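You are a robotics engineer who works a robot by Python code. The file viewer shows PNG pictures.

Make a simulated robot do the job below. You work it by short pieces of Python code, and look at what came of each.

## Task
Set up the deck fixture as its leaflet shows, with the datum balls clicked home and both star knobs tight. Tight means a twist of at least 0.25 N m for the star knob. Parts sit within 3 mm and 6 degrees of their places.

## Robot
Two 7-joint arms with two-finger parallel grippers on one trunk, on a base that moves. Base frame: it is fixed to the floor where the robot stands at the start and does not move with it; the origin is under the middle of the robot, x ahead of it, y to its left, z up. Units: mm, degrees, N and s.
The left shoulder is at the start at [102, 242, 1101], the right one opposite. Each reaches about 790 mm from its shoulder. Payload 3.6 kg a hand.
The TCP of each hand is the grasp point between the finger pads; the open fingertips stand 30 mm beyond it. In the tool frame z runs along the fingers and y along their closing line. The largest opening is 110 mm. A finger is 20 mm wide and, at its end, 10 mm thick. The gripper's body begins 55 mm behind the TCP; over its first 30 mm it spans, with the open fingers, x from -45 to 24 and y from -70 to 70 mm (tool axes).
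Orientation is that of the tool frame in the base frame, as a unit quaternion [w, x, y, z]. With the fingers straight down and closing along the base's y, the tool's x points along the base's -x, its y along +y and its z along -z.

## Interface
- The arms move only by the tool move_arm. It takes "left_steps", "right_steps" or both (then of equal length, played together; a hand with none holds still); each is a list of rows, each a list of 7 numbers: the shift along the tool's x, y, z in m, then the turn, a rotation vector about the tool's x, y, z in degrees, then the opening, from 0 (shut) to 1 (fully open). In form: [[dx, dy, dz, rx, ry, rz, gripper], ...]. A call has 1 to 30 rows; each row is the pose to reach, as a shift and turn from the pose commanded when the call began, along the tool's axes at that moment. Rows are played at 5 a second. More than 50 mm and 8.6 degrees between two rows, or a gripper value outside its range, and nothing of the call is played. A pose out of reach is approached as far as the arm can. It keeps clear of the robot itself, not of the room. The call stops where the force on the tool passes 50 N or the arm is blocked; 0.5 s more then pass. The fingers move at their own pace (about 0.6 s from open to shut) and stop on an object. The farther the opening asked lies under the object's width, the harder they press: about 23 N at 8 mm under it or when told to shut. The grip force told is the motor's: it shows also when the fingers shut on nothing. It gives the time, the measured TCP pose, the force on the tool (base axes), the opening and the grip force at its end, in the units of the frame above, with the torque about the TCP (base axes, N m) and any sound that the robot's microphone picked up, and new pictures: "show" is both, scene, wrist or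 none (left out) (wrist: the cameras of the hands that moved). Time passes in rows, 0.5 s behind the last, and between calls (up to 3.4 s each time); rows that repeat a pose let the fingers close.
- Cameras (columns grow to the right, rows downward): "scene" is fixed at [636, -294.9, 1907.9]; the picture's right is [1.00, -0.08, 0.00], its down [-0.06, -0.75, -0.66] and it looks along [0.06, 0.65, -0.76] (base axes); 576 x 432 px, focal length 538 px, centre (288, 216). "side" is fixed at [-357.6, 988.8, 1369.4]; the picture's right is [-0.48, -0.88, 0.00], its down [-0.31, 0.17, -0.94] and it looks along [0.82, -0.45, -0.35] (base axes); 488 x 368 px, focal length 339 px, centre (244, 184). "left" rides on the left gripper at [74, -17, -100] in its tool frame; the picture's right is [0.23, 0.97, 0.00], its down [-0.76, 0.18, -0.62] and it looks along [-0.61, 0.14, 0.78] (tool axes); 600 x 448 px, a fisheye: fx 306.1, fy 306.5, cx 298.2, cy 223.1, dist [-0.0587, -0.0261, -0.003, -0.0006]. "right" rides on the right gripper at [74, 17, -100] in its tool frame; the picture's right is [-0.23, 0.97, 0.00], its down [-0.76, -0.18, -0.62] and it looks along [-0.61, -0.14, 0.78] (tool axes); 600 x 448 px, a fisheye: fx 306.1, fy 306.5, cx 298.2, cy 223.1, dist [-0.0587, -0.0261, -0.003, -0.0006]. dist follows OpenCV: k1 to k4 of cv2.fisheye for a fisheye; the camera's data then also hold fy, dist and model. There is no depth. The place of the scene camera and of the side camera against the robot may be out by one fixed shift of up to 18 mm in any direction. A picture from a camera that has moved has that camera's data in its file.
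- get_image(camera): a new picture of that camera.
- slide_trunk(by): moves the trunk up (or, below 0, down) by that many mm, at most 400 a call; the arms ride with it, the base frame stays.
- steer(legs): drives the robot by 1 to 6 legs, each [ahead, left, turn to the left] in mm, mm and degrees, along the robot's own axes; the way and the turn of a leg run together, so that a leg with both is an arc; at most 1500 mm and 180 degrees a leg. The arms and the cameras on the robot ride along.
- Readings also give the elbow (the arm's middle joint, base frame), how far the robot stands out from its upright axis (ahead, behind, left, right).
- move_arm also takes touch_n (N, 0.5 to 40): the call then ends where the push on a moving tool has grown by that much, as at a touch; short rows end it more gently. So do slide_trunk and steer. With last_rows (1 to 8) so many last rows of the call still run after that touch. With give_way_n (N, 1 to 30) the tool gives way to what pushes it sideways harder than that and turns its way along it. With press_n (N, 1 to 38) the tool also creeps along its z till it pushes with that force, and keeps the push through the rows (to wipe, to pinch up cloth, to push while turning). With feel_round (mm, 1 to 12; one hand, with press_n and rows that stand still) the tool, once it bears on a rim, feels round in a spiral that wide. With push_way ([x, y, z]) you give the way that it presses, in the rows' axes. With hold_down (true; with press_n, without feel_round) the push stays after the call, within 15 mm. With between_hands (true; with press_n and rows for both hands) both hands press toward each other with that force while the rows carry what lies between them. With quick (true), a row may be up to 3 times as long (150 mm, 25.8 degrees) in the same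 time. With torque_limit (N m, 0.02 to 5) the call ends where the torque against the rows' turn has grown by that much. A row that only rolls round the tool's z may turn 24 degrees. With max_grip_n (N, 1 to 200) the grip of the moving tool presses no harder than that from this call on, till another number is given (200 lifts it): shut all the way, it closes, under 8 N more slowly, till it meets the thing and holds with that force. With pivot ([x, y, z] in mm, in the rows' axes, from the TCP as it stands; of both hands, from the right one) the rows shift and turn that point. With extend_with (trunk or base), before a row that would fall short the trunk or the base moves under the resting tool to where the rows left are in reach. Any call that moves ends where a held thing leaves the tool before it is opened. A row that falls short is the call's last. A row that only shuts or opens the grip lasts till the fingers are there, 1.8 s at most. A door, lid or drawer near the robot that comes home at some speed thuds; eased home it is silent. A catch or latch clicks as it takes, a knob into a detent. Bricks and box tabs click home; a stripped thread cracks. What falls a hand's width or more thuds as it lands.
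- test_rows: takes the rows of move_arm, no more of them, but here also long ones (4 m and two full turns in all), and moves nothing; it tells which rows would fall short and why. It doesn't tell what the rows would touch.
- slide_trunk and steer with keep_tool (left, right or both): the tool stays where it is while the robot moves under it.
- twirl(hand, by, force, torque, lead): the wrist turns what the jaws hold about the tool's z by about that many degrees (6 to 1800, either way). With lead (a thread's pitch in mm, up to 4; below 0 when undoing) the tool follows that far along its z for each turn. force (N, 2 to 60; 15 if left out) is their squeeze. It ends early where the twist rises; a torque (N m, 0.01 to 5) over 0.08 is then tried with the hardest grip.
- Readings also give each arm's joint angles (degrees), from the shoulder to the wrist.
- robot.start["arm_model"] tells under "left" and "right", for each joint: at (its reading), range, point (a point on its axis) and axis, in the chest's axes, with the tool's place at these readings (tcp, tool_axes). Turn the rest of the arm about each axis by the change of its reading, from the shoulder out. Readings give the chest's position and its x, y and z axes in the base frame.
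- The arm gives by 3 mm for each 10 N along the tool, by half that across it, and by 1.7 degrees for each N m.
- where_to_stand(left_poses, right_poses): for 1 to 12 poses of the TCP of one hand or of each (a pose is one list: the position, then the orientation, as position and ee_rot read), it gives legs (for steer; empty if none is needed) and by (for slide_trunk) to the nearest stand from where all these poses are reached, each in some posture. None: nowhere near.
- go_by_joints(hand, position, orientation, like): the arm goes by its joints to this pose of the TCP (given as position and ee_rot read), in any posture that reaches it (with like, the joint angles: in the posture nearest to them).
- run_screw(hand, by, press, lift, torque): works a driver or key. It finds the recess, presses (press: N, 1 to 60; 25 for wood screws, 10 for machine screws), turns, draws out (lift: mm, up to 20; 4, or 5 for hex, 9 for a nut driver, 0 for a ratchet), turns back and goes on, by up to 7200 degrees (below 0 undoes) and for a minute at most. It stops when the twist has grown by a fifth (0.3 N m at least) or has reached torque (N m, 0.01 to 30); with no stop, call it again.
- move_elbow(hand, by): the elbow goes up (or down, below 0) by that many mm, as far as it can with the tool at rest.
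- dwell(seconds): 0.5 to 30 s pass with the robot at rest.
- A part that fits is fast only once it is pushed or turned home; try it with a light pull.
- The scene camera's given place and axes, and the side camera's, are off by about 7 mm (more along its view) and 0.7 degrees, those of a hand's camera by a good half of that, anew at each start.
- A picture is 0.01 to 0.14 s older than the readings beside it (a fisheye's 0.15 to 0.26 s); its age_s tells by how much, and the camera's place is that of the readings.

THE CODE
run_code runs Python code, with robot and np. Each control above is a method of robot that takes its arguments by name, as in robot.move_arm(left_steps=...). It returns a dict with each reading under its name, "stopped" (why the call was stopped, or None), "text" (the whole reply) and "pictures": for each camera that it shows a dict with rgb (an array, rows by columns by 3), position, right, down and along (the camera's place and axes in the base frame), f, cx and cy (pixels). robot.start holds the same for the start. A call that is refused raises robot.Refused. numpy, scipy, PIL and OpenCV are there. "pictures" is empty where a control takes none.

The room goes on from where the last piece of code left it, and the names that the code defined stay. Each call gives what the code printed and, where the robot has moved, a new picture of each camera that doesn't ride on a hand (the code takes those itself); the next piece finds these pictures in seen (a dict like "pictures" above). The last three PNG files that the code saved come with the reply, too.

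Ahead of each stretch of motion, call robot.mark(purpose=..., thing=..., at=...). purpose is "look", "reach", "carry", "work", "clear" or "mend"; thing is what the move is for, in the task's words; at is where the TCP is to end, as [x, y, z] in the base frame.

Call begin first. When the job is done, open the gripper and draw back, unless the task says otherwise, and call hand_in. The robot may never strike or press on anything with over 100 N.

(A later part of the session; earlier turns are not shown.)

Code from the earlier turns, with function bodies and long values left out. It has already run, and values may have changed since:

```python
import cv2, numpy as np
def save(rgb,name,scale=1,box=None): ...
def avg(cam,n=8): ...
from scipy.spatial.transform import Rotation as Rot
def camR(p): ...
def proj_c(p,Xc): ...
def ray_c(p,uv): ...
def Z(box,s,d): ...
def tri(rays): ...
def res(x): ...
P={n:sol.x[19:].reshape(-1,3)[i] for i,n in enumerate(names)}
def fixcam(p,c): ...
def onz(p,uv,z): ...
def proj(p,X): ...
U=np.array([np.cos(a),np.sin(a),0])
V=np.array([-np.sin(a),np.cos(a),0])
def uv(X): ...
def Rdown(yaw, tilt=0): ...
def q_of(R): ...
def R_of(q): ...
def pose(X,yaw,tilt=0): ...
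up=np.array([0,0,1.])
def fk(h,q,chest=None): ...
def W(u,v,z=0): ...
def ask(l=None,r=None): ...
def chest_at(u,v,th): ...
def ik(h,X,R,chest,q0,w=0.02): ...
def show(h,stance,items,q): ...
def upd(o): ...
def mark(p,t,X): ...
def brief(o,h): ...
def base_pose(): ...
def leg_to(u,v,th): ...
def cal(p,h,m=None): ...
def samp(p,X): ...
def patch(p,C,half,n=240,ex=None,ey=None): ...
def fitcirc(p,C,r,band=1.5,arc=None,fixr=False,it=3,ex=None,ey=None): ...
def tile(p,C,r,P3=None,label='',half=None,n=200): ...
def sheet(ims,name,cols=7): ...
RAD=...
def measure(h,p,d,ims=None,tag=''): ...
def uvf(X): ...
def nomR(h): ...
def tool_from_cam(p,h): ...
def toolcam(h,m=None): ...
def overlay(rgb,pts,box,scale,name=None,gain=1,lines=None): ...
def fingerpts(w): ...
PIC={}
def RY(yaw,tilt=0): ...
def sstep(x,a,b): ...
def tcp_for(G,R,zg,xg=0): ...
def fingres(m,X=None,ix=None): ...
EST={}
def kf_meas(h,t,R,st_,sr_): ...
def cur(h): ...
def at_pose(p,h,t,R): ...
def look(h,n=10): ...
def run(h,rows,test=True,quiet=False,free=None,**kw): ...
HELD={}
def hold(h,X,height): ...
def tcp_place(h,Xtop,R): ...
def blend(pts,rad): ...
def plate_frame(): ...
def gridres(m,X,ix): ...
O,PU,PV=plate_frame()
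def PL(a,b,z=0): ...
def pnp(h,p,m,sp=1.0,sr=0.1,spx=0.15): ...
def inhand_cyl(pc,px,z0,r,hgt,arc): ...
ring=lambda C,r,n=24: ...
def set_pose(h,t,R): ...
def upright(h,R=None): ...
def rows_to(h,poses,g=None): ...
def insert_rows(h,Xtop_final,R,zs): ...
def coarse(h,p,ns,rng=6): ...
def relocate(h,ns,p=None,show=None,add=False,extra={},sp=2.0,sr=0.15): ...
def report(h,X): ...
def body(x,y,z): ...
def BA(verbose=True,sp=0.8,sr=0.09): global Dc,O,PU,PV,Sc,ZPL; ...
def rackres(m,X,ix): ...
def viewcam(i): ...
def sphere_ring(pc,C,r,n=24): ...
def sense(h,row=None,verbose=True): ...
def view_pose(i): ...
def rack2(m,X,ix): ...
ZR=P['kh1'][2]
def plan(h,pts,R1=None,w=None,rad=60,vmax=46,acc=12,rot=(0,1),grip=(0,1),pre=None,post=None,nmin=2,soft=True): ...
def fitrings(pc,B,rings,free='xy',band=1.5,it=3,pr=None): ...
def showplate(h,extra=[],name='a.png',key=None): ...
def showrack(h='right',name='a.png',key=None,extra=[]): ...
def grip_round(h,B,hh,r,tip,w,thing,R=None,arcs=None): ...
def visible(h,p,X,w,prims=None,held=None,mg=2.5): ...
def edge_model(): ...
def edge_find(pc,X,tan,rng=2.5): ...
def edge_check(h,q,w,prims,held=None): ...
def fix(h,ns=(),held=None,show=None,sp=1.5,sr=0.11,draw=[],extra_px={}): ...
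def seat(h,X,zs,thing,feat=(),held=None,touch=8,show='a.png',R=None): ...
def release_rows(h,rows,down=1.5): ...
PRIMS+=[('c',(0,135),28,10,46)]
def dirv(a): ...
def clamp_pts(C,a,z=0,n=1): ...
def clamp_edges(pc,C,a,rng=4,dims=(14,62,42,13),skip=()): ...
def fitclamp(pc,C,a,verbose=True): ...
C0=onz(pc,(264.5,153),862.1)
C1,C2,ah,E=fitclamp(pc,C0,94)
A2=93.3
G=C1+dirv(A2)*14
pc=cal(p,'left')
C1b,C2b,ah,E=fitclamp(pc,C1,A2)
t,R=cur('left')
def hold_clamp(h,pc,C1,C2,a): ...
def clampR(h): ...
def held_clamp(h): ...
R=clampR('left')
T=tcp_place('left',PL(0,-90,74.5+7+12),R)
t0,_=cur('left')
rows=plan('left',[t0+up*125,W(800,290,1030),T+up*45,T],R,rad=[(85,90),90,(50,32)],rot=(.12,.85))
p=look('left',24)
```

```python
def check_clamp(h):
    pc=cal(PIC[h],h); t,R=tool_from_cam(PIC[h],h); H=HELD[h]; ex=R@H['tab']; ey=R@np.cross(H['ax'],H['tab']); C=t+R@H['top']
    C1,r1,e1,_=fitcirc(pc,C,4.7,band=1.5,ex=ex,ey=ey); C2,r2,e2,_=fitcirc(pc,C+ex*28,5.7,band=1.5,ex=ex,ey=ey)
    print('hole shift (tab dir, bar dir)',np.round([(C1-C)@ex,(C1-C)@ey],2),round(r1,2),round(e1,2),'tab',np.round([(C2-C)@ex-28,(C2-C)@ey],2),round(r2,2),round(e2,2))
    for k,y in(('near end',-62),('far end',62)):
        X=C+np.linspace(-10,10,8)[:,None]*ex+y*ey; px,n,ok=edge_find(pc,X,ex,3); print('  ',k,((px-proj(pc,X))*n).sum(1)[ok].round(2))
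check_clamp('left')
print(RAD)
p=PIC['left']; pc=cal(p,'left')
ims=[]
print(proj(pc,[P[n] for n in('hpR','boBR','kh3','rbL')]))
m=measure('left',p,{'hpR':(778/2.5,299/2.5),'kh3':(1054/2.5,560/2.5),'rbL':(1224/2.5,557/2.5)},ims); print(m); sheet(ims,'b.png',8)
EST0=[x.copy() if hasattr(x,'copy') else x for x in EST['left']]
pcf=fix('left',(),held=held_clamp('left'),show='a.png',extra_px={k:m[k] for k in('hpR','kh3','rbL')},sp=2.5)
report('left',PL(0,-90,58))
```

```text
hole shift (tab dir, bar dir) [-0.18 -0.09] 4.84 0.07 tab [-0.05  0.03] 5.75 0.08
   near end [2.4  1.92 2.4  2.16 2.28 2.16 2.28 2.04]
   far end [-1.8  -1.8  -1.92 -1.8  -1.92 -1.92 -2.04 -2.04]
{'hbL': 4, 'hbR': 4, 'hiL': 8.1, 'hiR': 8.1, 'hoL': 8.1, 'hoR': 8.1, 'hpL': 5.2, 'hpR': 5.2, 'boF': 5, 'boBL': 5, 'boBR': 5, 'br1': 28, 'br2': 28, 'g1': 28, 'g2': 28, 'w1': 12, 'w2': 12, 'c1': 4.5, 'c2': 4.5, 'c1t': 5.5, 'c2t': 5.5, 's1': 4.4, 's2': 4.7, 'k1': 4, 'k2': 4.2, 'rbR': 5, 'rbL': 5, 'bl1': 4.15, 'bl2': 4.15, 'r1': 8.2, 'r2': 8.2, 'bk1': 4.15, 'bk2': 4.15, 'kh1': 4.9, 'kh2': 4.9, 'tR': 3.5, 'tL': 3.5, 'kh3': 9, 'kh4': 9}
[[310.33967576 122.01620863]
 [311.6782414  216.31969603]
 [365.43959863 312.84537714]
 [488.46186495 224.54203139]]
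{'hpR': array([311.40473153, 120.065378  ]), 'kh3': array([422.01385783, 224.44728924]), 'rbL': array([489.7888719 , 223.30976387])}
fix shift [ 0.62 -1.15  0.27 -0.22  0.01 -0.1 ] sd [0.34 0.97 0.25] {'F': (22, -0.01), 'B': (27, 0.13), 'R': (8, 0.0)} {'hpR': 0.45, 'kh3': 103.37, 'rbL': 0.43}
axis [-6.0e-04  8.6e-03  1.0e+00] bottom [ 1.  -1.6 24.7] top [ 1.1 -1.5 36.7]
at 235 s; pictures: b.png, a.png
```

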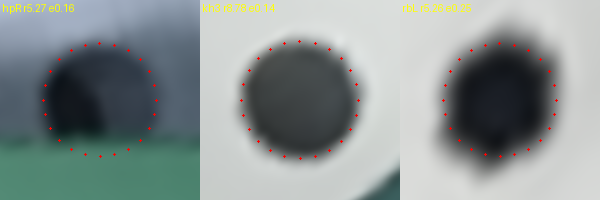

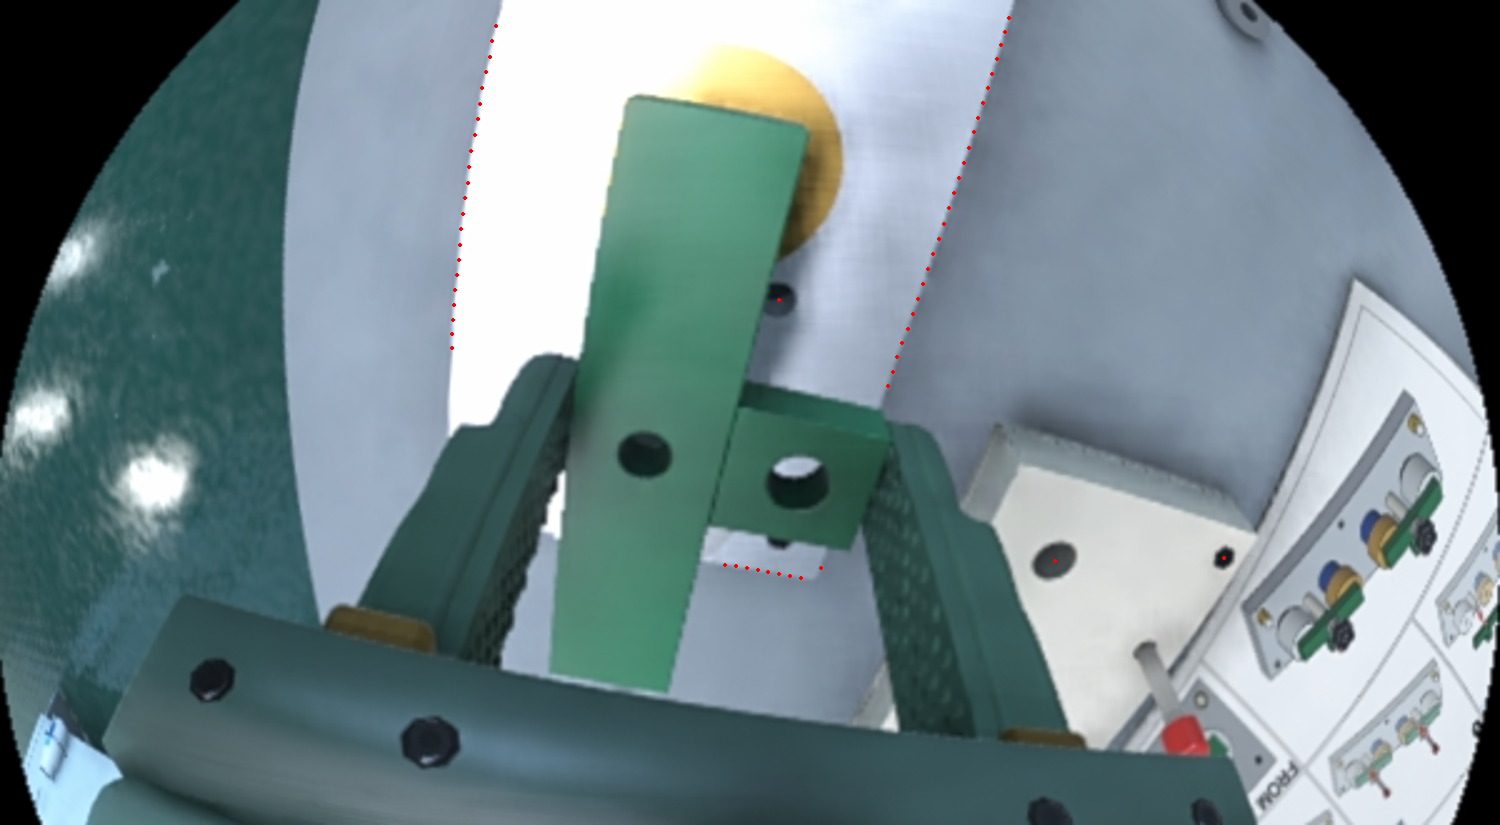

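```python
P['kh5']=np.r_[P['bk1'][:2],ZR]; P['kh6']=np.r_[P['bk2'][:2],ZR]; RAD['kh5']=RAD['kh6']=8.2
m['kh5']=m['kh3']
for use in (('hpR','kh5','rbL'),('kh5','rbL'),('hpR',),('hpR','kh5','rbL')):
    pcf=fix('left',(),held=held_clamp('left'),extra_px={k:m[k] for k in use},sp=2.5)
    report('left',PL(0,-90,58))
```

```text
fix shift [ 0.96 -1.45  0.26 -0.14  0.1  -0.  ] sd [0.38 0.64 0.2 ] {'F': (22, 0.13), 'B': (27, 0.06), 'R': (8, 0.06)} {'hpR': 0.66, 'kh5': 0.29, 'rbL': 0.37}
axis [9.0e-04 7.2e-03 1.0e+00] bottom [ 1.2 -1.9 24.7] top [ 1.3 -1.9 36.7]
fix shift [ 1.25 -1.86  0.22 -0.05  0.17  0.04] sd [0.39 0.51 0.2 ] {'F': (22, 0.01), 'B': (27, -0.0), 'R': (8, 0.02)} {'kh5': 0.31, 'rbL': 0.28}
axis [0.0021 0.0057 1.    ] bottom [ 1.3 -2.4 24.7] top [ 1.4 -2.3 36.7]
fix shift [ 0.45 -1.55  0.42 -0.04 -0.08  0.01] sd [0.7  0.54 0.26] {'F': (22, 0.15), 'B': (27, -0.0), 'R': (8, 0.02)} {'hpR': 0.54}
axis [-0.0023  0.0054  1.    ] bottom [ 0.8 -1.8 24.8] top [ 0.8 -1.8 36.8]
fix shift [ 0.96 -1.45  0.26 -0.14  0.1  -0.  ] sd [0.38 0.64 0.2 ] {'F': (22, 0.13), 'B': (27, 0.06), 'R': (8, 0.06)} {'hpR': 0.66, 'kh5': 0.29, 'rbL': 0.37}
axis [9.0e-04 7.2e-03 1.0e+00] bottom [ 1.2 -1.9 24.7] top [ 1.3 -1.9 36.7]
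at 235 s; pictures: none, as the robot has not moved
```

```python
def half(h,R,f=0.5):
    R0=cur(h)[1]; return Rot.from_rotvec(f*Rot.from_matrix(R@R0.T).as_rotvec()).as_matrix()@R0
R=half('left',clampR('left'),0.6)
X=PL(0,-90,58); rows,T=insert_rows('left',X,R,[34,32,30,27,23,18,13,8,4,1,-2,-4])
mark('carry','green clamp',T)
o=run('left',rows,touch_n=8)
p=look('left',24); check_clamp('left'); showplate('left'); report('left',X)
```

```text
t 238.0 stop stopped in row 12 (left hand): the force on the tool changed by as much as was asked; the commanded pose now lies on the row's line, as far along as the tool got | pos [560.8, 336.7, 953.1] uv [648.2  87.4] F [-0.1, 0.6, -0.9] T [0.02, 0.0, 0.05] w 56.2 g 22.3 q [98.7, 12.9, -102.1, 86.4, 119.6, -93.4, 56.6]
    left joints allow a turn about the tool's z of : [250.0, -150.0]
    stopped in row 12 (left hand) : the force on the tool changed by as much as was asked; the commanded pose now lies on the row's line, as far along as the tool got
hole shift (tab dir, bar dir) [-0.08 -0.26] 5.0 0.15 tab [-0.04  0.02] 5.74 0.08
   near end [2.28 1.92 2.4  2.16 2.28 2.16 2.28 2.04]
   far end [-1.92 -1.8  -1.92 -1.8  -1.92 -1.92 -2.04 -2.04]
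axis [-8.0e-04  5.9e-03  1.0e+00] bottom [-1.1 -0.1 -7.9] top [-1.1 -0.   4.1]
at 238 s; pictures: scene, side, a.png
```

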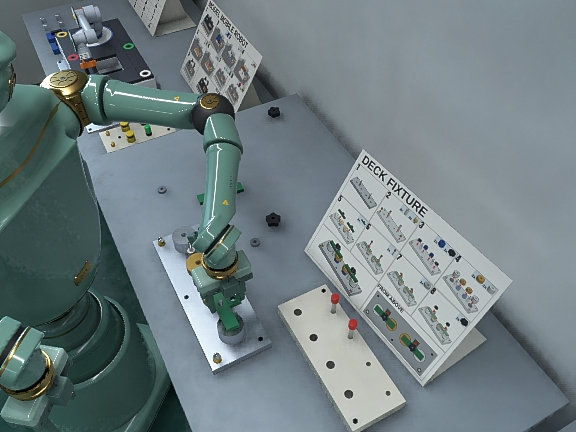

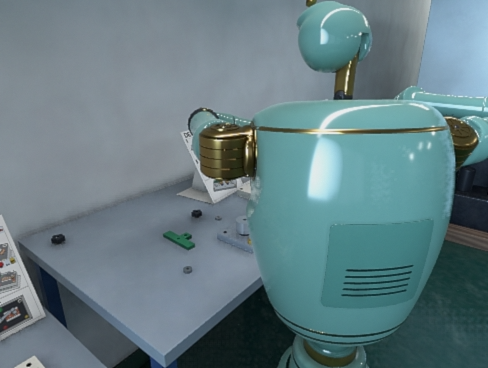

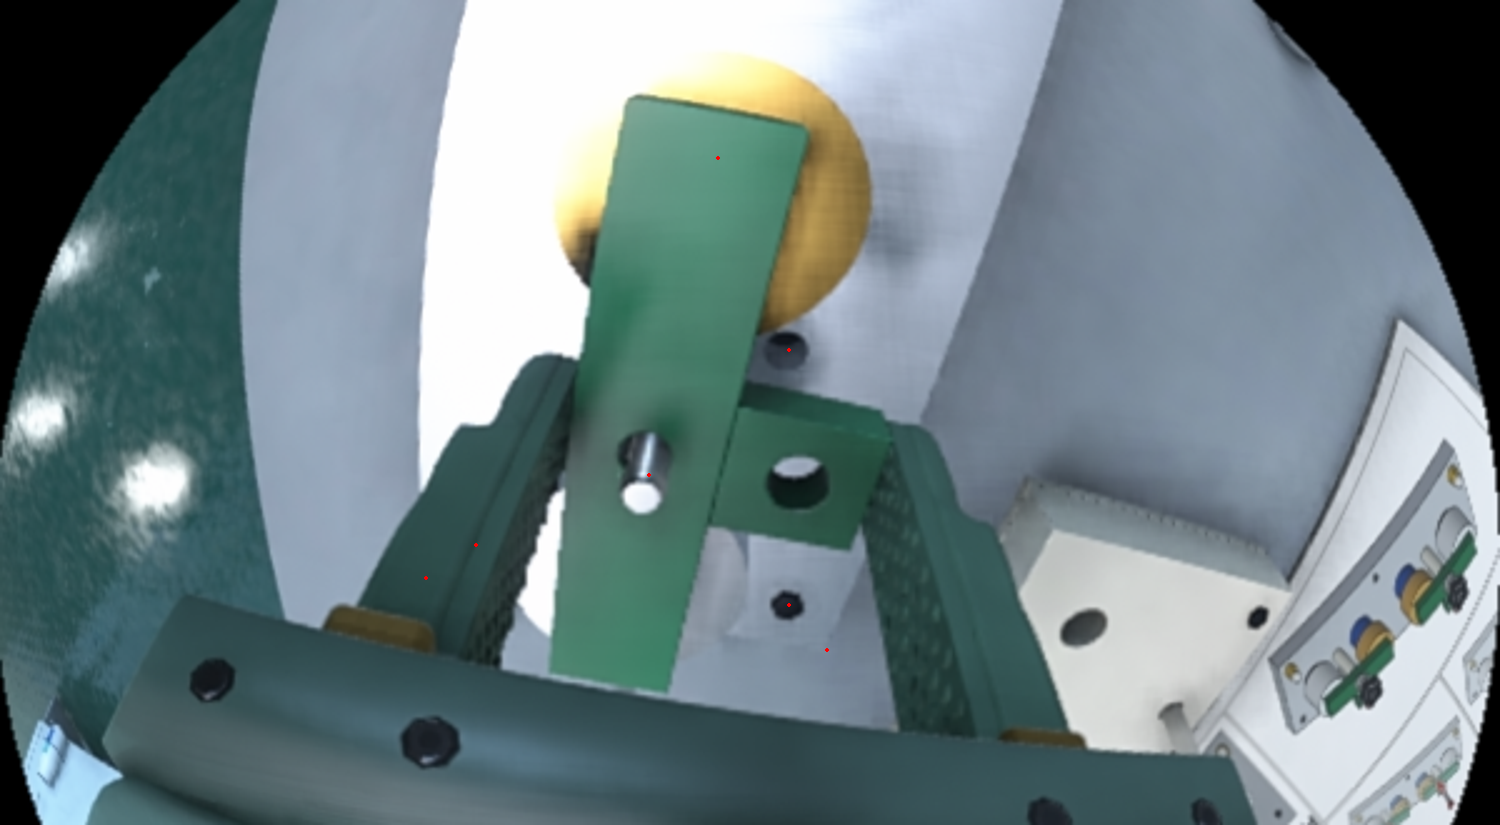

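```python
pcf=fix('left',('hpR','boBR','kh5','rbL'),held=held_clamp('left'),sp=2.0)
report('left',X); t,R=cur('left'); tb=R@HELD['left']['tab']; print('tab angle',np.degrees(np.arctan2(tb@PV,tb@PU)))
ims=[]; measure('left',PIC['left_fix'],{'tR':None},ims); print(proj(pcf,P['tR']))
C=t+R@HELD['left']['top']
overlay(p['rgb'],list(proj(pcf,ring(P['tR'],3.2)))+list(proj(pcf,ring(C,4.7)))+list(proj(pcf,ring(PL(0,-45,46),28,60)))+list(proj(pcf,ring(PL(0,-135,46),28,60))),(190,10,380,290),5,'a.png')
```

```text
fix shift [ 0.53  0.52 -0.29 -0.    0.14  0.02] sd [0.33 0.28 0.17] {'F': (22, -0.01), 'B': (28, 0.06)} {'hpR': 0.12, 'boBR': 0.24, 'kh5': 0.49, 'rbL': 0.5}
axis [0.0016 0.0059 1.    ] bottom [-0.5  0.2 -8.2] top [-0.5  0.2  3.8]
tab angle 0.17286844742541452
[[255.92726192 198.63683335]]
at 238 s; pictures: a.png
```

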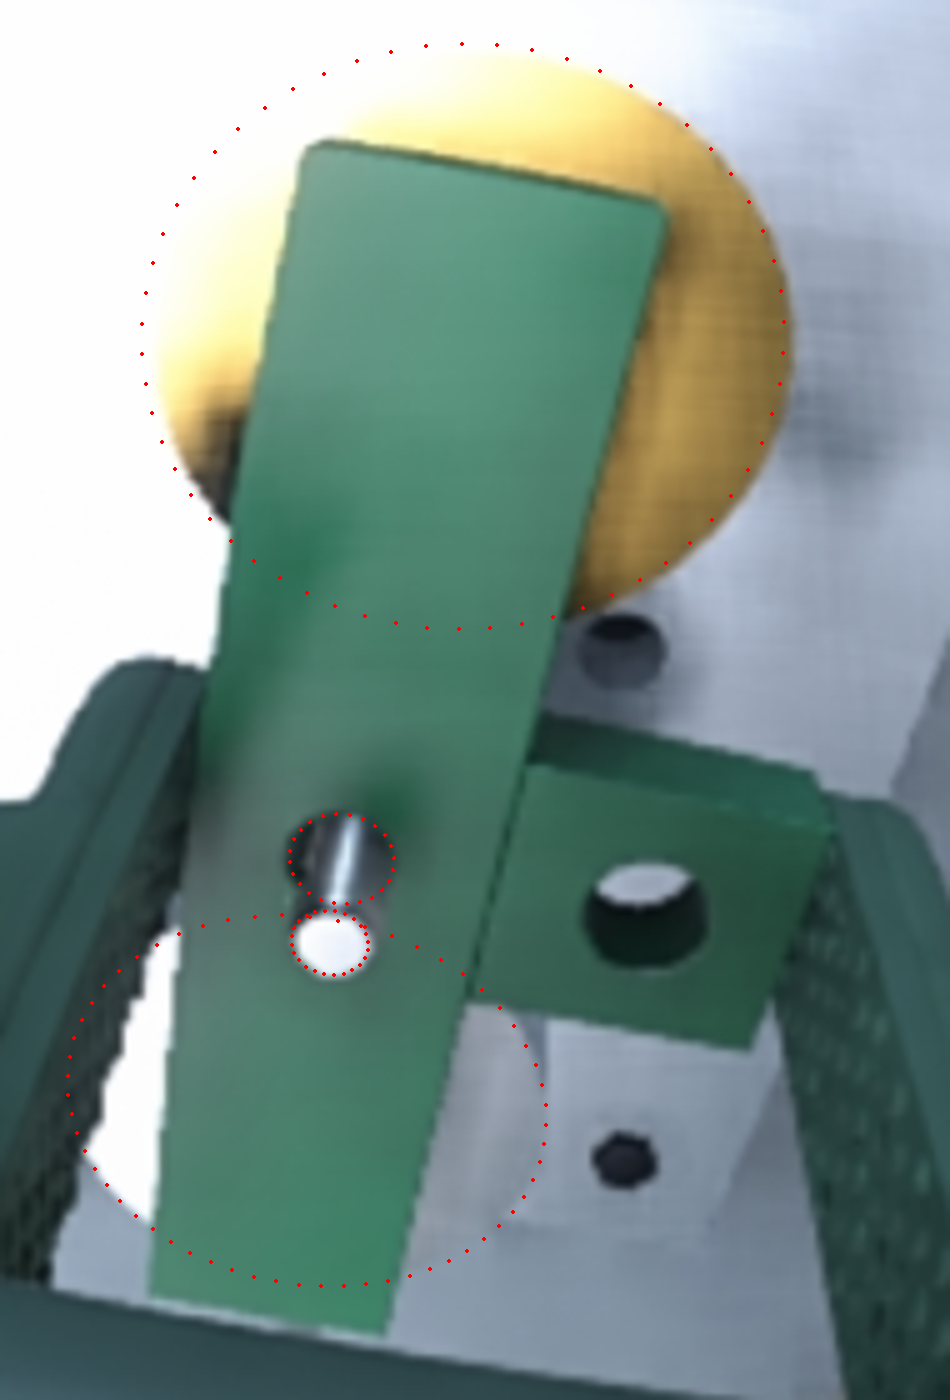

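```python
t,R=cur('left'); d=U*0.9-V*0.2
rows=rows_to('left',[(t+d+up*z,R) for z in (0.5,-1,-3,-5,-7,-8.5)])
mark('carry','green clamp',t+d-up*3.8)
o=run('left',rows,touch_n=8)
p=look('left',24); check_clamp('left')
pcf=fix('left',('hpR','boBR','kh5','rbL'),held=held_clamp('left'),sp=2.0)
report('left',X); t,R=cur('left'); tb=R@HELD['left']['tab']; print('tab angle',np.degrees(np.arctan2(tb@PV,tb@PU)))
C=t+R@HELD['left']['top']
overlay(p['rgb'],list(proj(pcf,ring(P['tR'],3.2)))+list(proj(pcf,ring(C,4.7)))+list(proj(pcf,ring(PL(0,-45,46),28,60)))+list(proj(pcf,ring(PL(0,-135,46),28,60))),(190,10,380,290),4,'a.png')
```

```text
t 239.5 stop stopped in row 5 (left hand): the force on the tool changed by as much as was asked; the commanded pose now lies on the row's line, as far along as the tool got | pos [560.9, 338.3, 952.8] uv [649.   88.8] F [0.0, 0.5, -3.6] T [0.04, -0.05, 0.01] w 56.2 g 22.4 q [98.6, 12.9, -102.1, 86.3, 119.5, -93.5, 56.5]
    left joints allow a turn about the tool's z of : [250.0, -150.0]
    stopped in row 5 (left hand) : the force on the tool changed by as much as was asked; the commanded pose now lies on the row's line, as far along as the tool got
hole shift (tab dir, bar dir) [ 0.23 -0.18] 4.65 0.53 tab [-0.06  0.03] 5.73 0.08
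   near end [2.28 1.92 2.4  2.16 2.28 2.16 2.28 2.04]
   far end [-1.92 -1.8  -1.92 -1.8  -1.92 -1.92 -2.04 -2.04]
fix shift [ 1.39 -0.91 -0.44 -0.04  0.14  0.05] sd [0.34 0.36 0.18] {'F': (22, 0.01), 'B': (27, 0.07)} {'hpR': 0.17, 'boBR': 0.31, 'kh5': 0.51, 'rbL': 0.63}
axis [9.0e-04 5.7e-03 1.0e+00] bottom [ 0.6 -0.1 -9.2] top [ 0.7 -0.1  2.8]
tab angle 0.19022376528424342
at 239 s; pictures: scene, side, a.png
```

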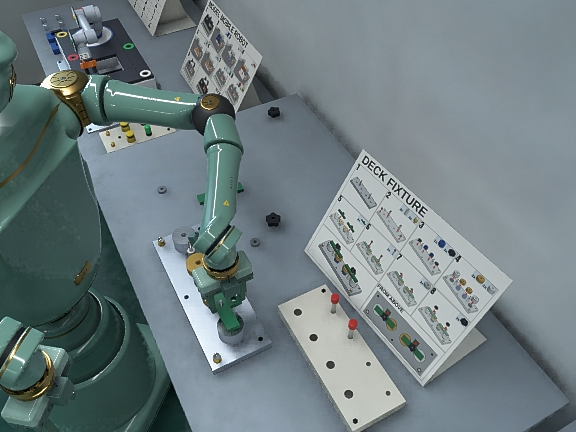

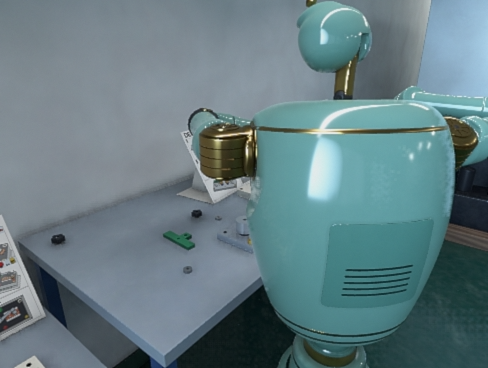

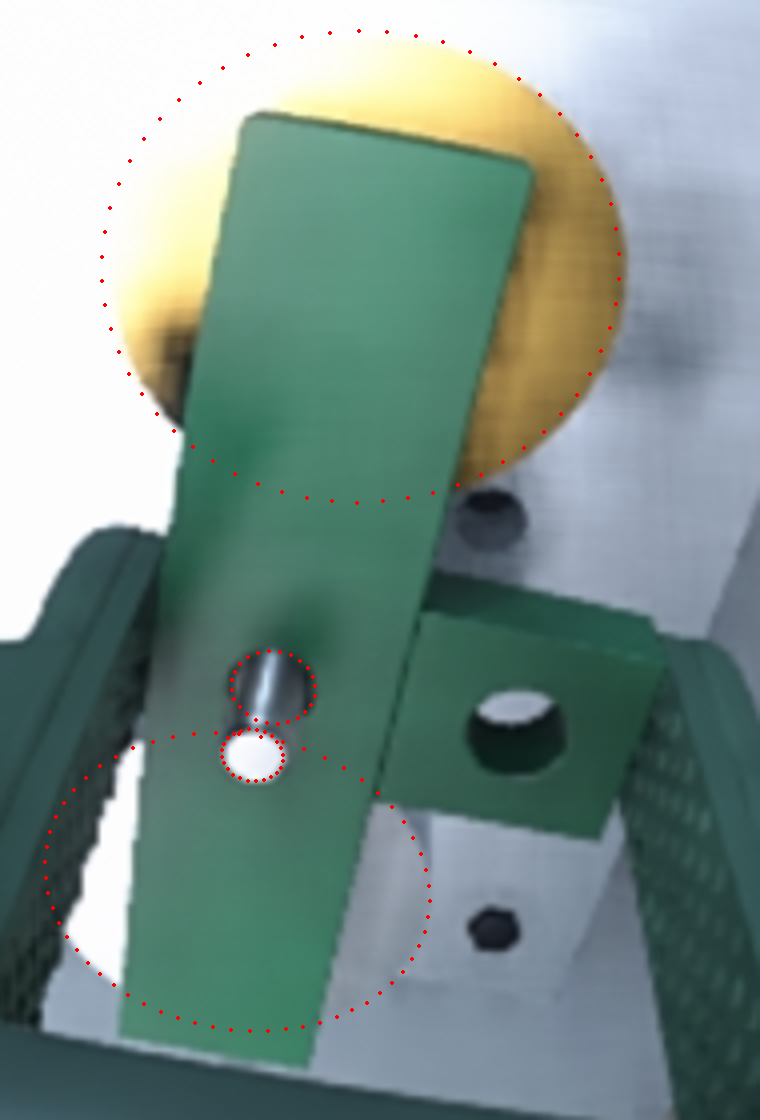

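```python
p=look('left',40); pcf=fix('left',('hpR','boBR','kh5','rbL'),held=held_clamp('left'),sp=2.0)
t,R=cur('left'); H=HELD['left']; ex=R@H['tab']; az=R@H['ax']; ey=np.cross(az,ex); C=t+R@H['top']
# profile down the tab's side face
zs=np.linspace(3,-18,85); Xs=C+13*ey+np.linspace(20,38,10)[:,None,None]*ex+zs[None,:,None]*az
I=samp(pcf,Xs).mean(0); G=np.linalg.norm(np.gradient(I,axis=0),axis=1)
print([(round(z,1),int(g*10)) for z,g in zip(zs,G)][::2])
# far wall of tab hole
Xs=C+28*ex-5.6*ey+zs[:,None]*az; I=samp(pcf,Xs); G=np.linalg.norm(np.gradient(I,axis=0),axis=1)
print([(round(z,1),int(g*10)) for z,g in zip(zs,G)][::2])
overlay(p['rgb'],list(proj(pcf,[C+13*ey+x*ex-z*az for x in(14,21,28,35,42) for z in(0,12)]))+list(proj(pcf,[C+62*ey+x*ex-z*az for x in(-14,0,14) for z in(0,12)])),(220,20,380,240),6,'a.png',gain=1.3)
```

```text
fix shift [ 0.13 -0.05  0.03 -0.02  0.05  0.01] sd [0.34 0.37 0.17] {'F': (22, 0.0), 'B': (27, 0.01)} {'hpR': 0.33, 'boBR': 0.2, 'kh5': 0.49, 'rbL': 0.55}
[(np.float64(3.0), 3), (np.float64(2.5), 5), (np.float64(2.0), 8), (np.float64(1.5), 9), (np.float64(1.0), 6), (np.float64(0.5), 7), (np.float64(0.0), 19), (np.float64(-0.5), 22), (np.float64(-1.0), 17), (np.float64(-1.5), 9), (np.float64(-2.0), 3), (np.float64(-2.5), 2), (np.float64(-3.0), 1), (np.float64(-3.5), 2), (np.float64(-4.0), 2), (np.float64(-4.5), 2), (np.float64(-5.0), 2), (np.float64(-5.5), 2), (np.float64(-6.0), 2), (np.float64(-6.5), 3), (np.float64(-7.0), 4), (np.float64(-7.5), 5), (np.float64(-8.0), 7), (np.float64(-8.5), 7), (np.float64(-9.0), 12), (np.float64(-9.5), 43), (np.float64(-10.0), 89), (np.float64(-10.5), 134), (np.float64(-11.0), 151), (np.float64(-11.5), 133), (np.float64(-12.0), 91), (np.float64(-12.5), 43), (np.float64(-13.0), 13), (np.float64(-13.5), 2),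 (np.float64(-14.0), 4), (np.float64(-14.5), 4), (np.float64(-15.0), 3), (np.float64(-15.5), 1), (np.float64(-16.0), 0), (np.float64(-16.5), 1), (np.float64(-17.0), 4), (np.float64(-17.5), 6), (np.float64(-18.0), 7)]
[(np.float64(3.0), 3), (np.float64(2.5), 5), (np.float64(2.0), 5), (np.float64(1.5), 9), (np.float64(1.0), 36), (np.float64(0.5), 114), (np.float64(0.0), 125), (np.float64(-0.5), 82), (np.float64(-1.0), 23), (np.float64(-1.5), 5), (np.float64(-2.0), 4), (np.float64(-2.5), 2), (np.float64(-3.0), 0), (np.float64(-3.5), 4), (np.float64(-4.0), 5), (np.float64(-4.5), 4), (np.float64(-5.0), 2), (np.float64(-5.5), 2), (np.float64(-6.0), 3), (np.float64(-6.5), 5), (np.float64(-7.0), 6), (np.float64(-7.5), 5), (np.float64(-8.0), 9), (np.float64(-8.5), 22), (np.float64(-9.0), 16), (np.float64(-9.5), 40), (np.float64(-10.0), 151), (np.float64(-10.5), 296), (np.float64(-11.0), 367), (np.float64(-11.5), 334), (np.float64(-12.0), 181), (np.float64(-12.5), 12), (np.float64(-13.0), 29), (np.float64(-13.5), 7), (np.float64(-14.0), 1), (np.float64(-14.5), 1), (np.float64(-15.0), 11), (np.float64(-15.5), 4), (np.float64(-16.0), 41), (np.float64(-16.5), 88), (np.float64(-17.0), 124), (np.float64(-17.5), 169), (np.float64(-18.0), 211)]
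at 239 s; pictures: a.png
```

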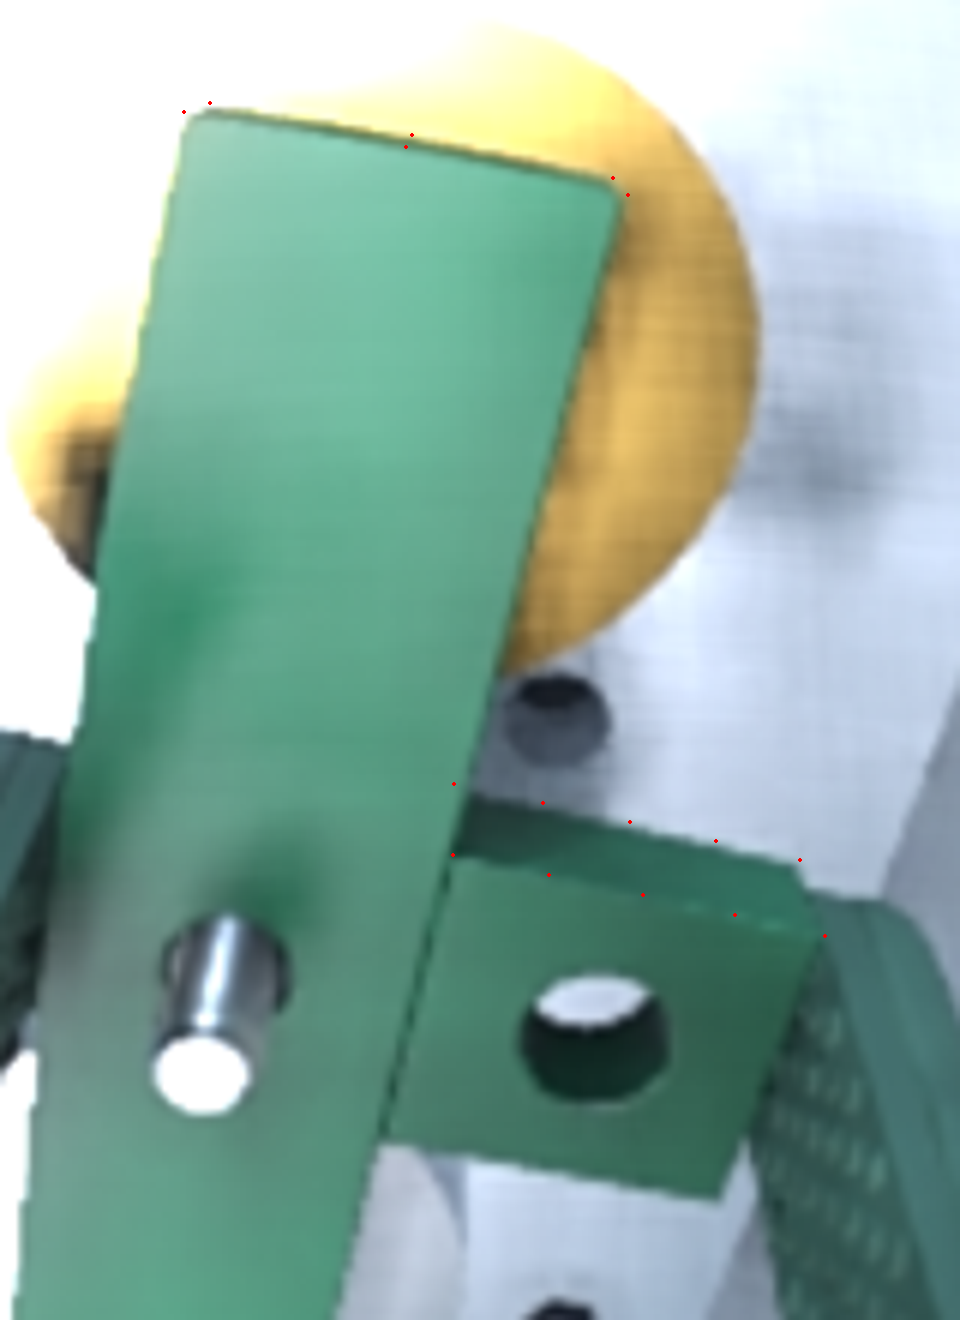

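```python
t,R=cur('left')
rows=rows_to('left',[(t+U*a+up*z,R) for a,z in ((-0.3,-1.5),(-0.6,-2.2),(-0.9,-3),(-1.0,-3.7),(-0.7,-4.3),(-0.7,-4.3),(-0.7,-4.3))])
mark('carry','green clamp',t-U*0.7-up*2.8)
o=run('left',rows,free=False)
p=look('left',24); check_clamp('left')
pcf=fix('left',('hpR','boBR','kh5','rbL'),held=held_clamp('left'),sp=2.0)
report('left',X); t,R=cur('left'); tb=R@HELD['left']['tab']; print('tab angle',np.degrees(np.arctan2(tb@PV,tb@PU)))
C=t+R@HELD['left']['top']
overlay(p['rgb'],list(proj(pcf,ring(P['tR'],3.2)))+list(proj(pcf,ring(C,4.7)))+list(proj(pcf,ring(PL(0,-45,46),28,60)))+list(proj(pcf,ring(PL(0,-135,46),28,60))),(190,10,380,290),4,'a.png')
```

```text
t 240.9 stop None | pos [561.1, 337.7, 950.0] uv [648.9  88.2] F [-0.2, -0.5, -3.8] T [0.04, 0.0, -0.01] w 56.2 g 22.5 q [98.2, 12.9, -102.2, 86.1, 119.1, -93.2, 56.4]
    left_mean force : [-0.11, 0.24, -3.81]
    right_mean force : [0.13, -0.13, 0.28]
    left joints allow a turn about the tool's z of : [250.0, -150.0]
hole shift (tab dir, bar dir) [-0.12 -0.29] 5.04 0.09 tab [-0.06  0.03] 5.73 0.09
   near end [2.28 1.92 2.4  2.16 2.28 2.28 2.28 2.04]
   far end [-1.92 -1.92 -1.92 -1.8  -1.92 -2.04 -2.04 -2.04]
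fix shift [ 0.82  0.13 -0.01 -0.04  0.14 -0.01] sd [0.3  0.33 0.17] {'F': (22, -0.02), 'B': (28, 0.03)} {'hpR': 0.18, 'boBR': 0.5, 'kh5': 0.35, 'rbL': 0.35}
axis [0.0015 0.0066 1.    ] bottom [  0.1   0.3 -11.7] top [0.2 0.4 0.3]
tab angle 0.1882174811096965
at 241 s; pictures: scene, side, a.png
```

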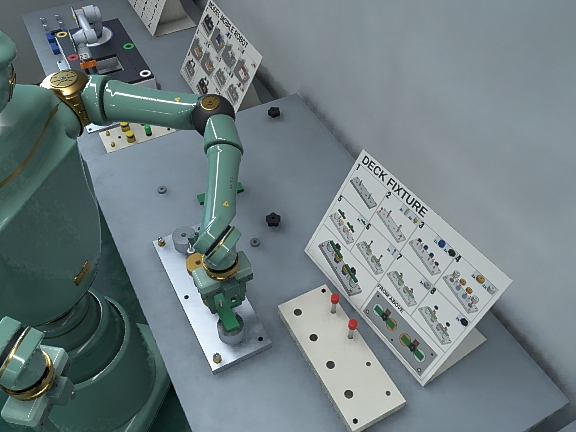

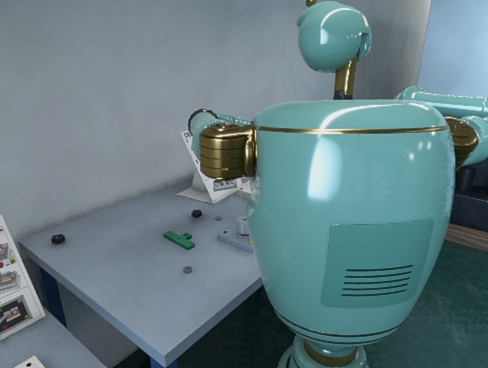

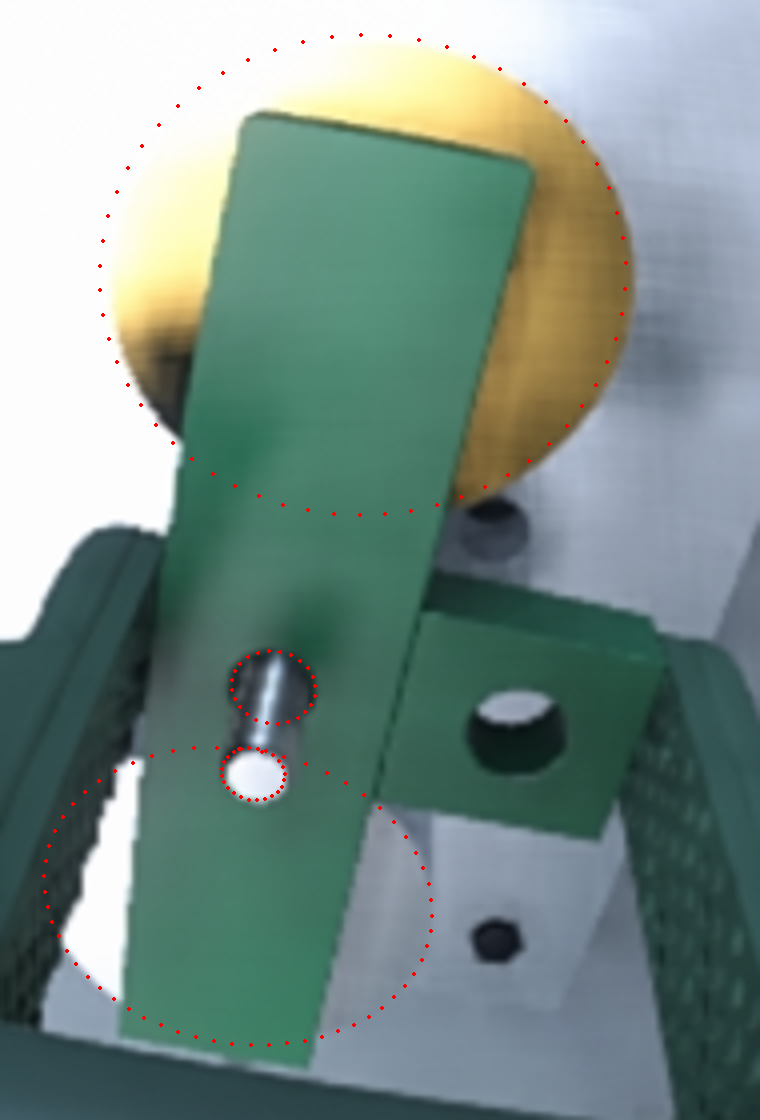

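```python
PRIMS+= [('b',-14,14,-152,-28,46,58),('b',14,42,-103,-77,46,58)]
t0,_=cur('left'); R=RY(-183,0); T=np.r_[(P['c1']+dirv(-93)*14)[:2],906]
rows=release_rows('left',plan('left',[t0+up*70,np.r_[T[:2],1010],T],R,w=72,pre=[68],rad=[(30,50),(90,65)],rot=(.1,.9),grip=(.2,.6)),1.5)
print(len(rows))
t=robot.test_rows(left_steps=rows); print(t['text'][:300])
if len(rows)<=30 and 'every row is in reach' in t['text']:
    mark('reach','green clamp',T)
    o=run('left',rows,free=False)
    p=look('left',24); pc=cal(p,'left')
    overlay(p['rgb'],proj(pc,clamp_pts(P['c1'],-93)),(0,0,600,448),2,'a.png')
```

```text
27
every row is in reach
t 246.6 stop None | pos [547.0, 710.9, 907.9] uv [783.6 436.6] F [-0.2, 0.4, -0.6] T [0.0, 0.0, 0.0] w 71.9 g 0.0 q [78.8, 83.2, -92.6, 128.9, 100.8, -89.7, -63.5]
    left_mean force : [-0.36, 0.1, 0.09]
    right_mean force : [-0.11, 0.01, -0.12]
    left joints allow a turn about the tool's z of : [100.0, -230.0]
at 247 s; pictures: scene, side, a.png
```

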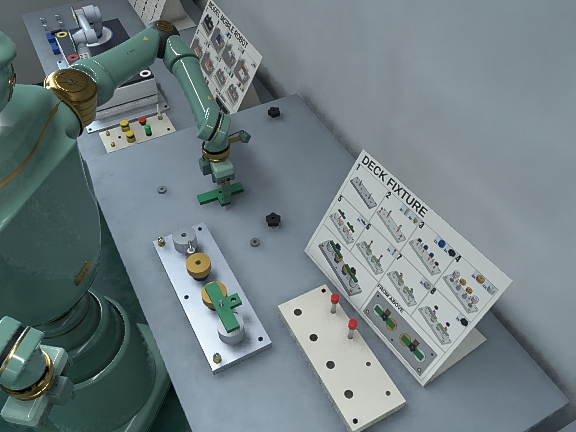

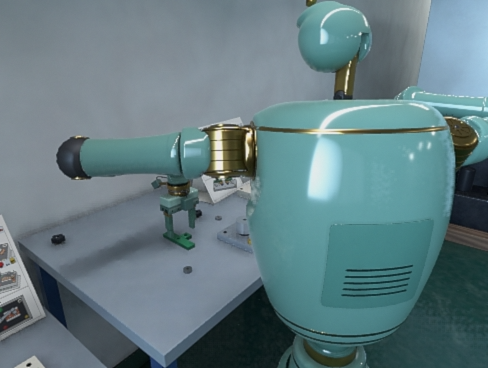

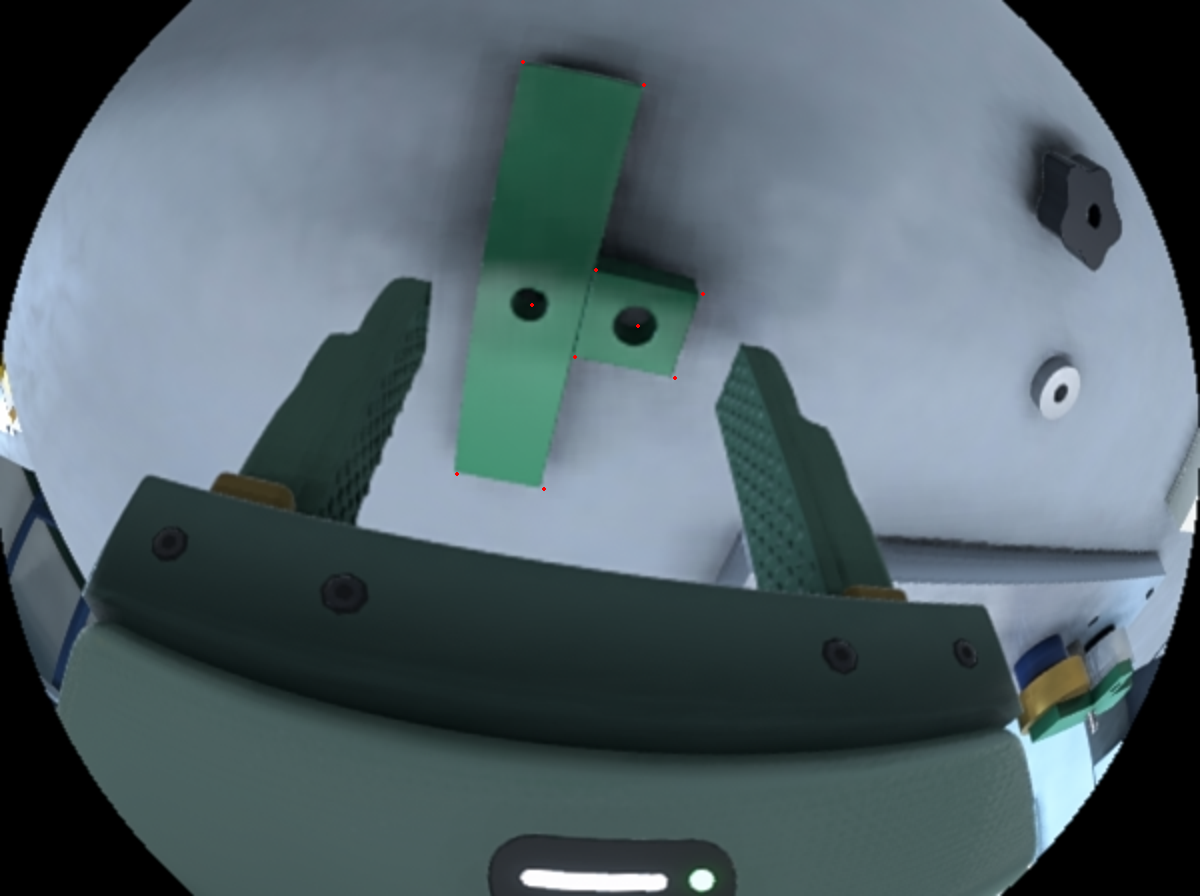

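```python
KEEP=globals().get('KEEP',{}); KEEP['c1hover']=p
C0=onz(pc,(264.5,152),861.7)
C1,C2,ah,E=fitclamp(pc,C0,-93)
sl=np.degrees(np.polyfit(E['back'][:,1],E['back'][:,0],1)[0]); A1=-93-sl; print('angle',A1)
assert abs(A1+93)<2 and abs(ah-A1)<1.2
G=C1+dirv(A1)*14; T=np.r_[G[:2],882.3]; R=RY(A1-90,0)
rows=plan('left',[T],R,w=66,vmax=16,acc=8,post=[0,0],soft=False); print(len(rows))
mark('reach','green clamp',T)
o=run('left',rows); p=look('left',24); pc=cal(p,'left'); KEEP['c1grip']=p
C1b,C2b,ah,E=fitclamp(pc,C1,A1)
overlay(p['rgb'],proj(pc,clamp_pts(C1b,A1)),(0,0,600,448),2,'a.png')
t,R=cur('left'); print(uvf(t),R[:,2].round(4), (R.T@(C1b-t)).round(2))
```

```text
hole [784.  450.9 861.7] 4.77 0.08 tab [782.3 422.8 861.7] 5.76 0.07 dist 28.13 ang -93.34
   back 27 mean -13.82 slope deg 0.58 rms 0.13
   f1 10 mean 13.73 slope deg -0.55 rms 0.3
   f2 9 mean 14.34 slope deg 0.07 rms 0.12
   e1 8 mean -61.54 slope deg -0.44 rms 0.12
   e2 8 mean 62.6 slope deg -0.31 rms 0.09
   tend 8 mean 42.14 slope deg 0.47 rms 0.09
   t1 8 mean -13.08 slope deg -0.05 rms 0.1
   t2 8 mean 12.67 slope deg -0.78 rms 0.05
angle -93.58346763065994
6
t 248.5 stop None | pos [546.9, 712.4, 882.0] uv [784.1 438. ] F [-0.4, -0.1, 0.2] T [0.01, -0.03, 0.0] w 55.9 g 22.9 q [75.4, 81.8, -93.9, 126.6, 95.9, -84.8, -65.7]
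    left_mean force : [-0.13, 0.03, 0.06]
    right_mean force : [0.16, 0.19, 0.59]
    left joints allow a turn about the tool's z of : [100.0, -230.0]
   vs cmd: read [ 0.5  1.4 -0.3] [-0.02  0.11  0.09] cam [0.1 1.5 1.5] [-0.02  0.14  0.07]
hole [784.5 451.7 861.7] 4.72 0.08 tab [782.7 423.7 861.7] 5.7 0.08 dist 28.08 ang -93.56
   back 21 mean -14.11 slope deg -0.04 rms 0.31
   f1 10 mean 14.23 slope deg 0.1 rms 0.09
   f2 10 mean 13.85 slope deg -0.14 rms 0.05
   e1 8 mean -61.91 slope deg -0.21 rms 0.15
   e2 8 mean 62.69 slope deg 0.28 rms 0.51
   tend 7 mean 42.15 slope deg -1.52 rms 0.4
   t1 8 mean -12.73 slope deg 0.46 rms 0.11
   t2 5 mean 13.22 slope deg 0.31 rms 0.05
[783.7 437.7 882.6] [-2.1e-03 -3.0e-04 -1.0e+00] [  0.   -14.02  20.92]
at 249 s; pictures: scene, side, a.png
```

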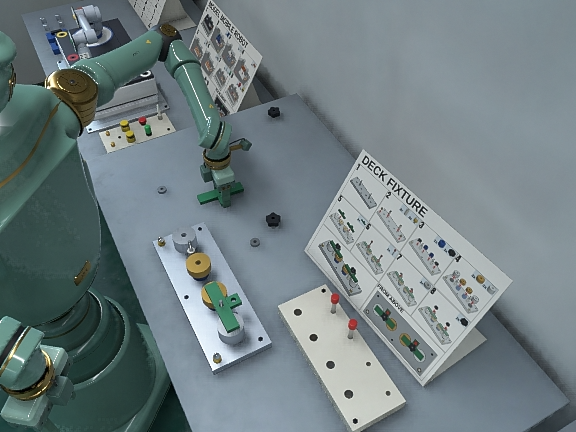

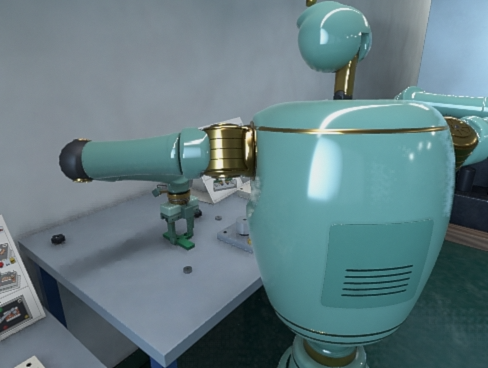

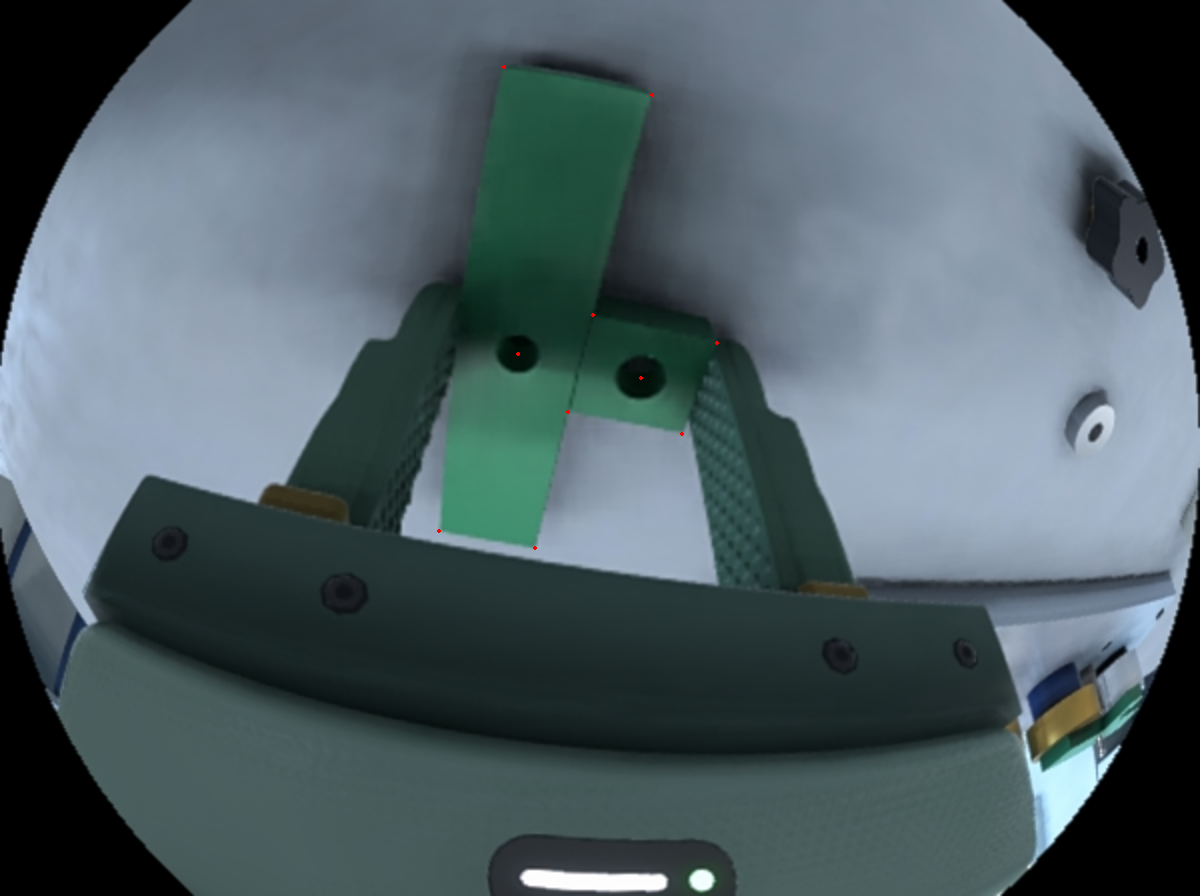

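```python
hold_clamp('left',pc,C1b,C2b,-93.56)
R=clampR('left'); T=tcp_place('left',PL(0,90,74.5+6+12),R); t0,_=cur('left'); print(uvf(T))
rows=plan('left',[t0+up*140,T+up*42,T],R,rad=[(95,80),(55,30)],rot=(.1,.88))
print(len(rows))
mark('carry','green clamp',T)
o=run('left',rows); p=look('left',24); check_clamp('left')
showplate('left')
```

```text
held top in tool [  0.17 -14.01  20.64]
scale 0.9975618641664765 tab in tool [-8.e-04  1.e+00 -4.e-04]
[649.4 264.5 984.7]
26
t 253.8 stop None | pos [490.7, 498.4, 983.8] uv [647.8 263.7] F [0.2, -0.4, -3.2] T [0.01, -0.02, 0.0] w 55.9 g 23.5 q [98.6, 42.0, -97.4, 128.8, 117.7, -101.9, 73.8]
    left joints allow a turn about the tool's z of : [280.0, -120.0]
   vs cmd: read [-1.1 -1.4 -0.9] [ 0.19 -0.29 -0.22] cam [ 0.7 -1.9 -0.4] [ 0.25 -0.33 -0.17]
hole shift (tab dir, bar dir) [-0.03  0.02] 4.87 0.07 tab [-0.1   0.05] 5.77 0.1
   near end [-0.12  2.4   0.12 -0.24  0.12  0.    0.   -0.24]
   far end [-1.32 -1.44 -1.44 -1.68 -1.68 -1.68 -1.68 -1.68]
at 254 s; pictures: scene, side, a.png
```

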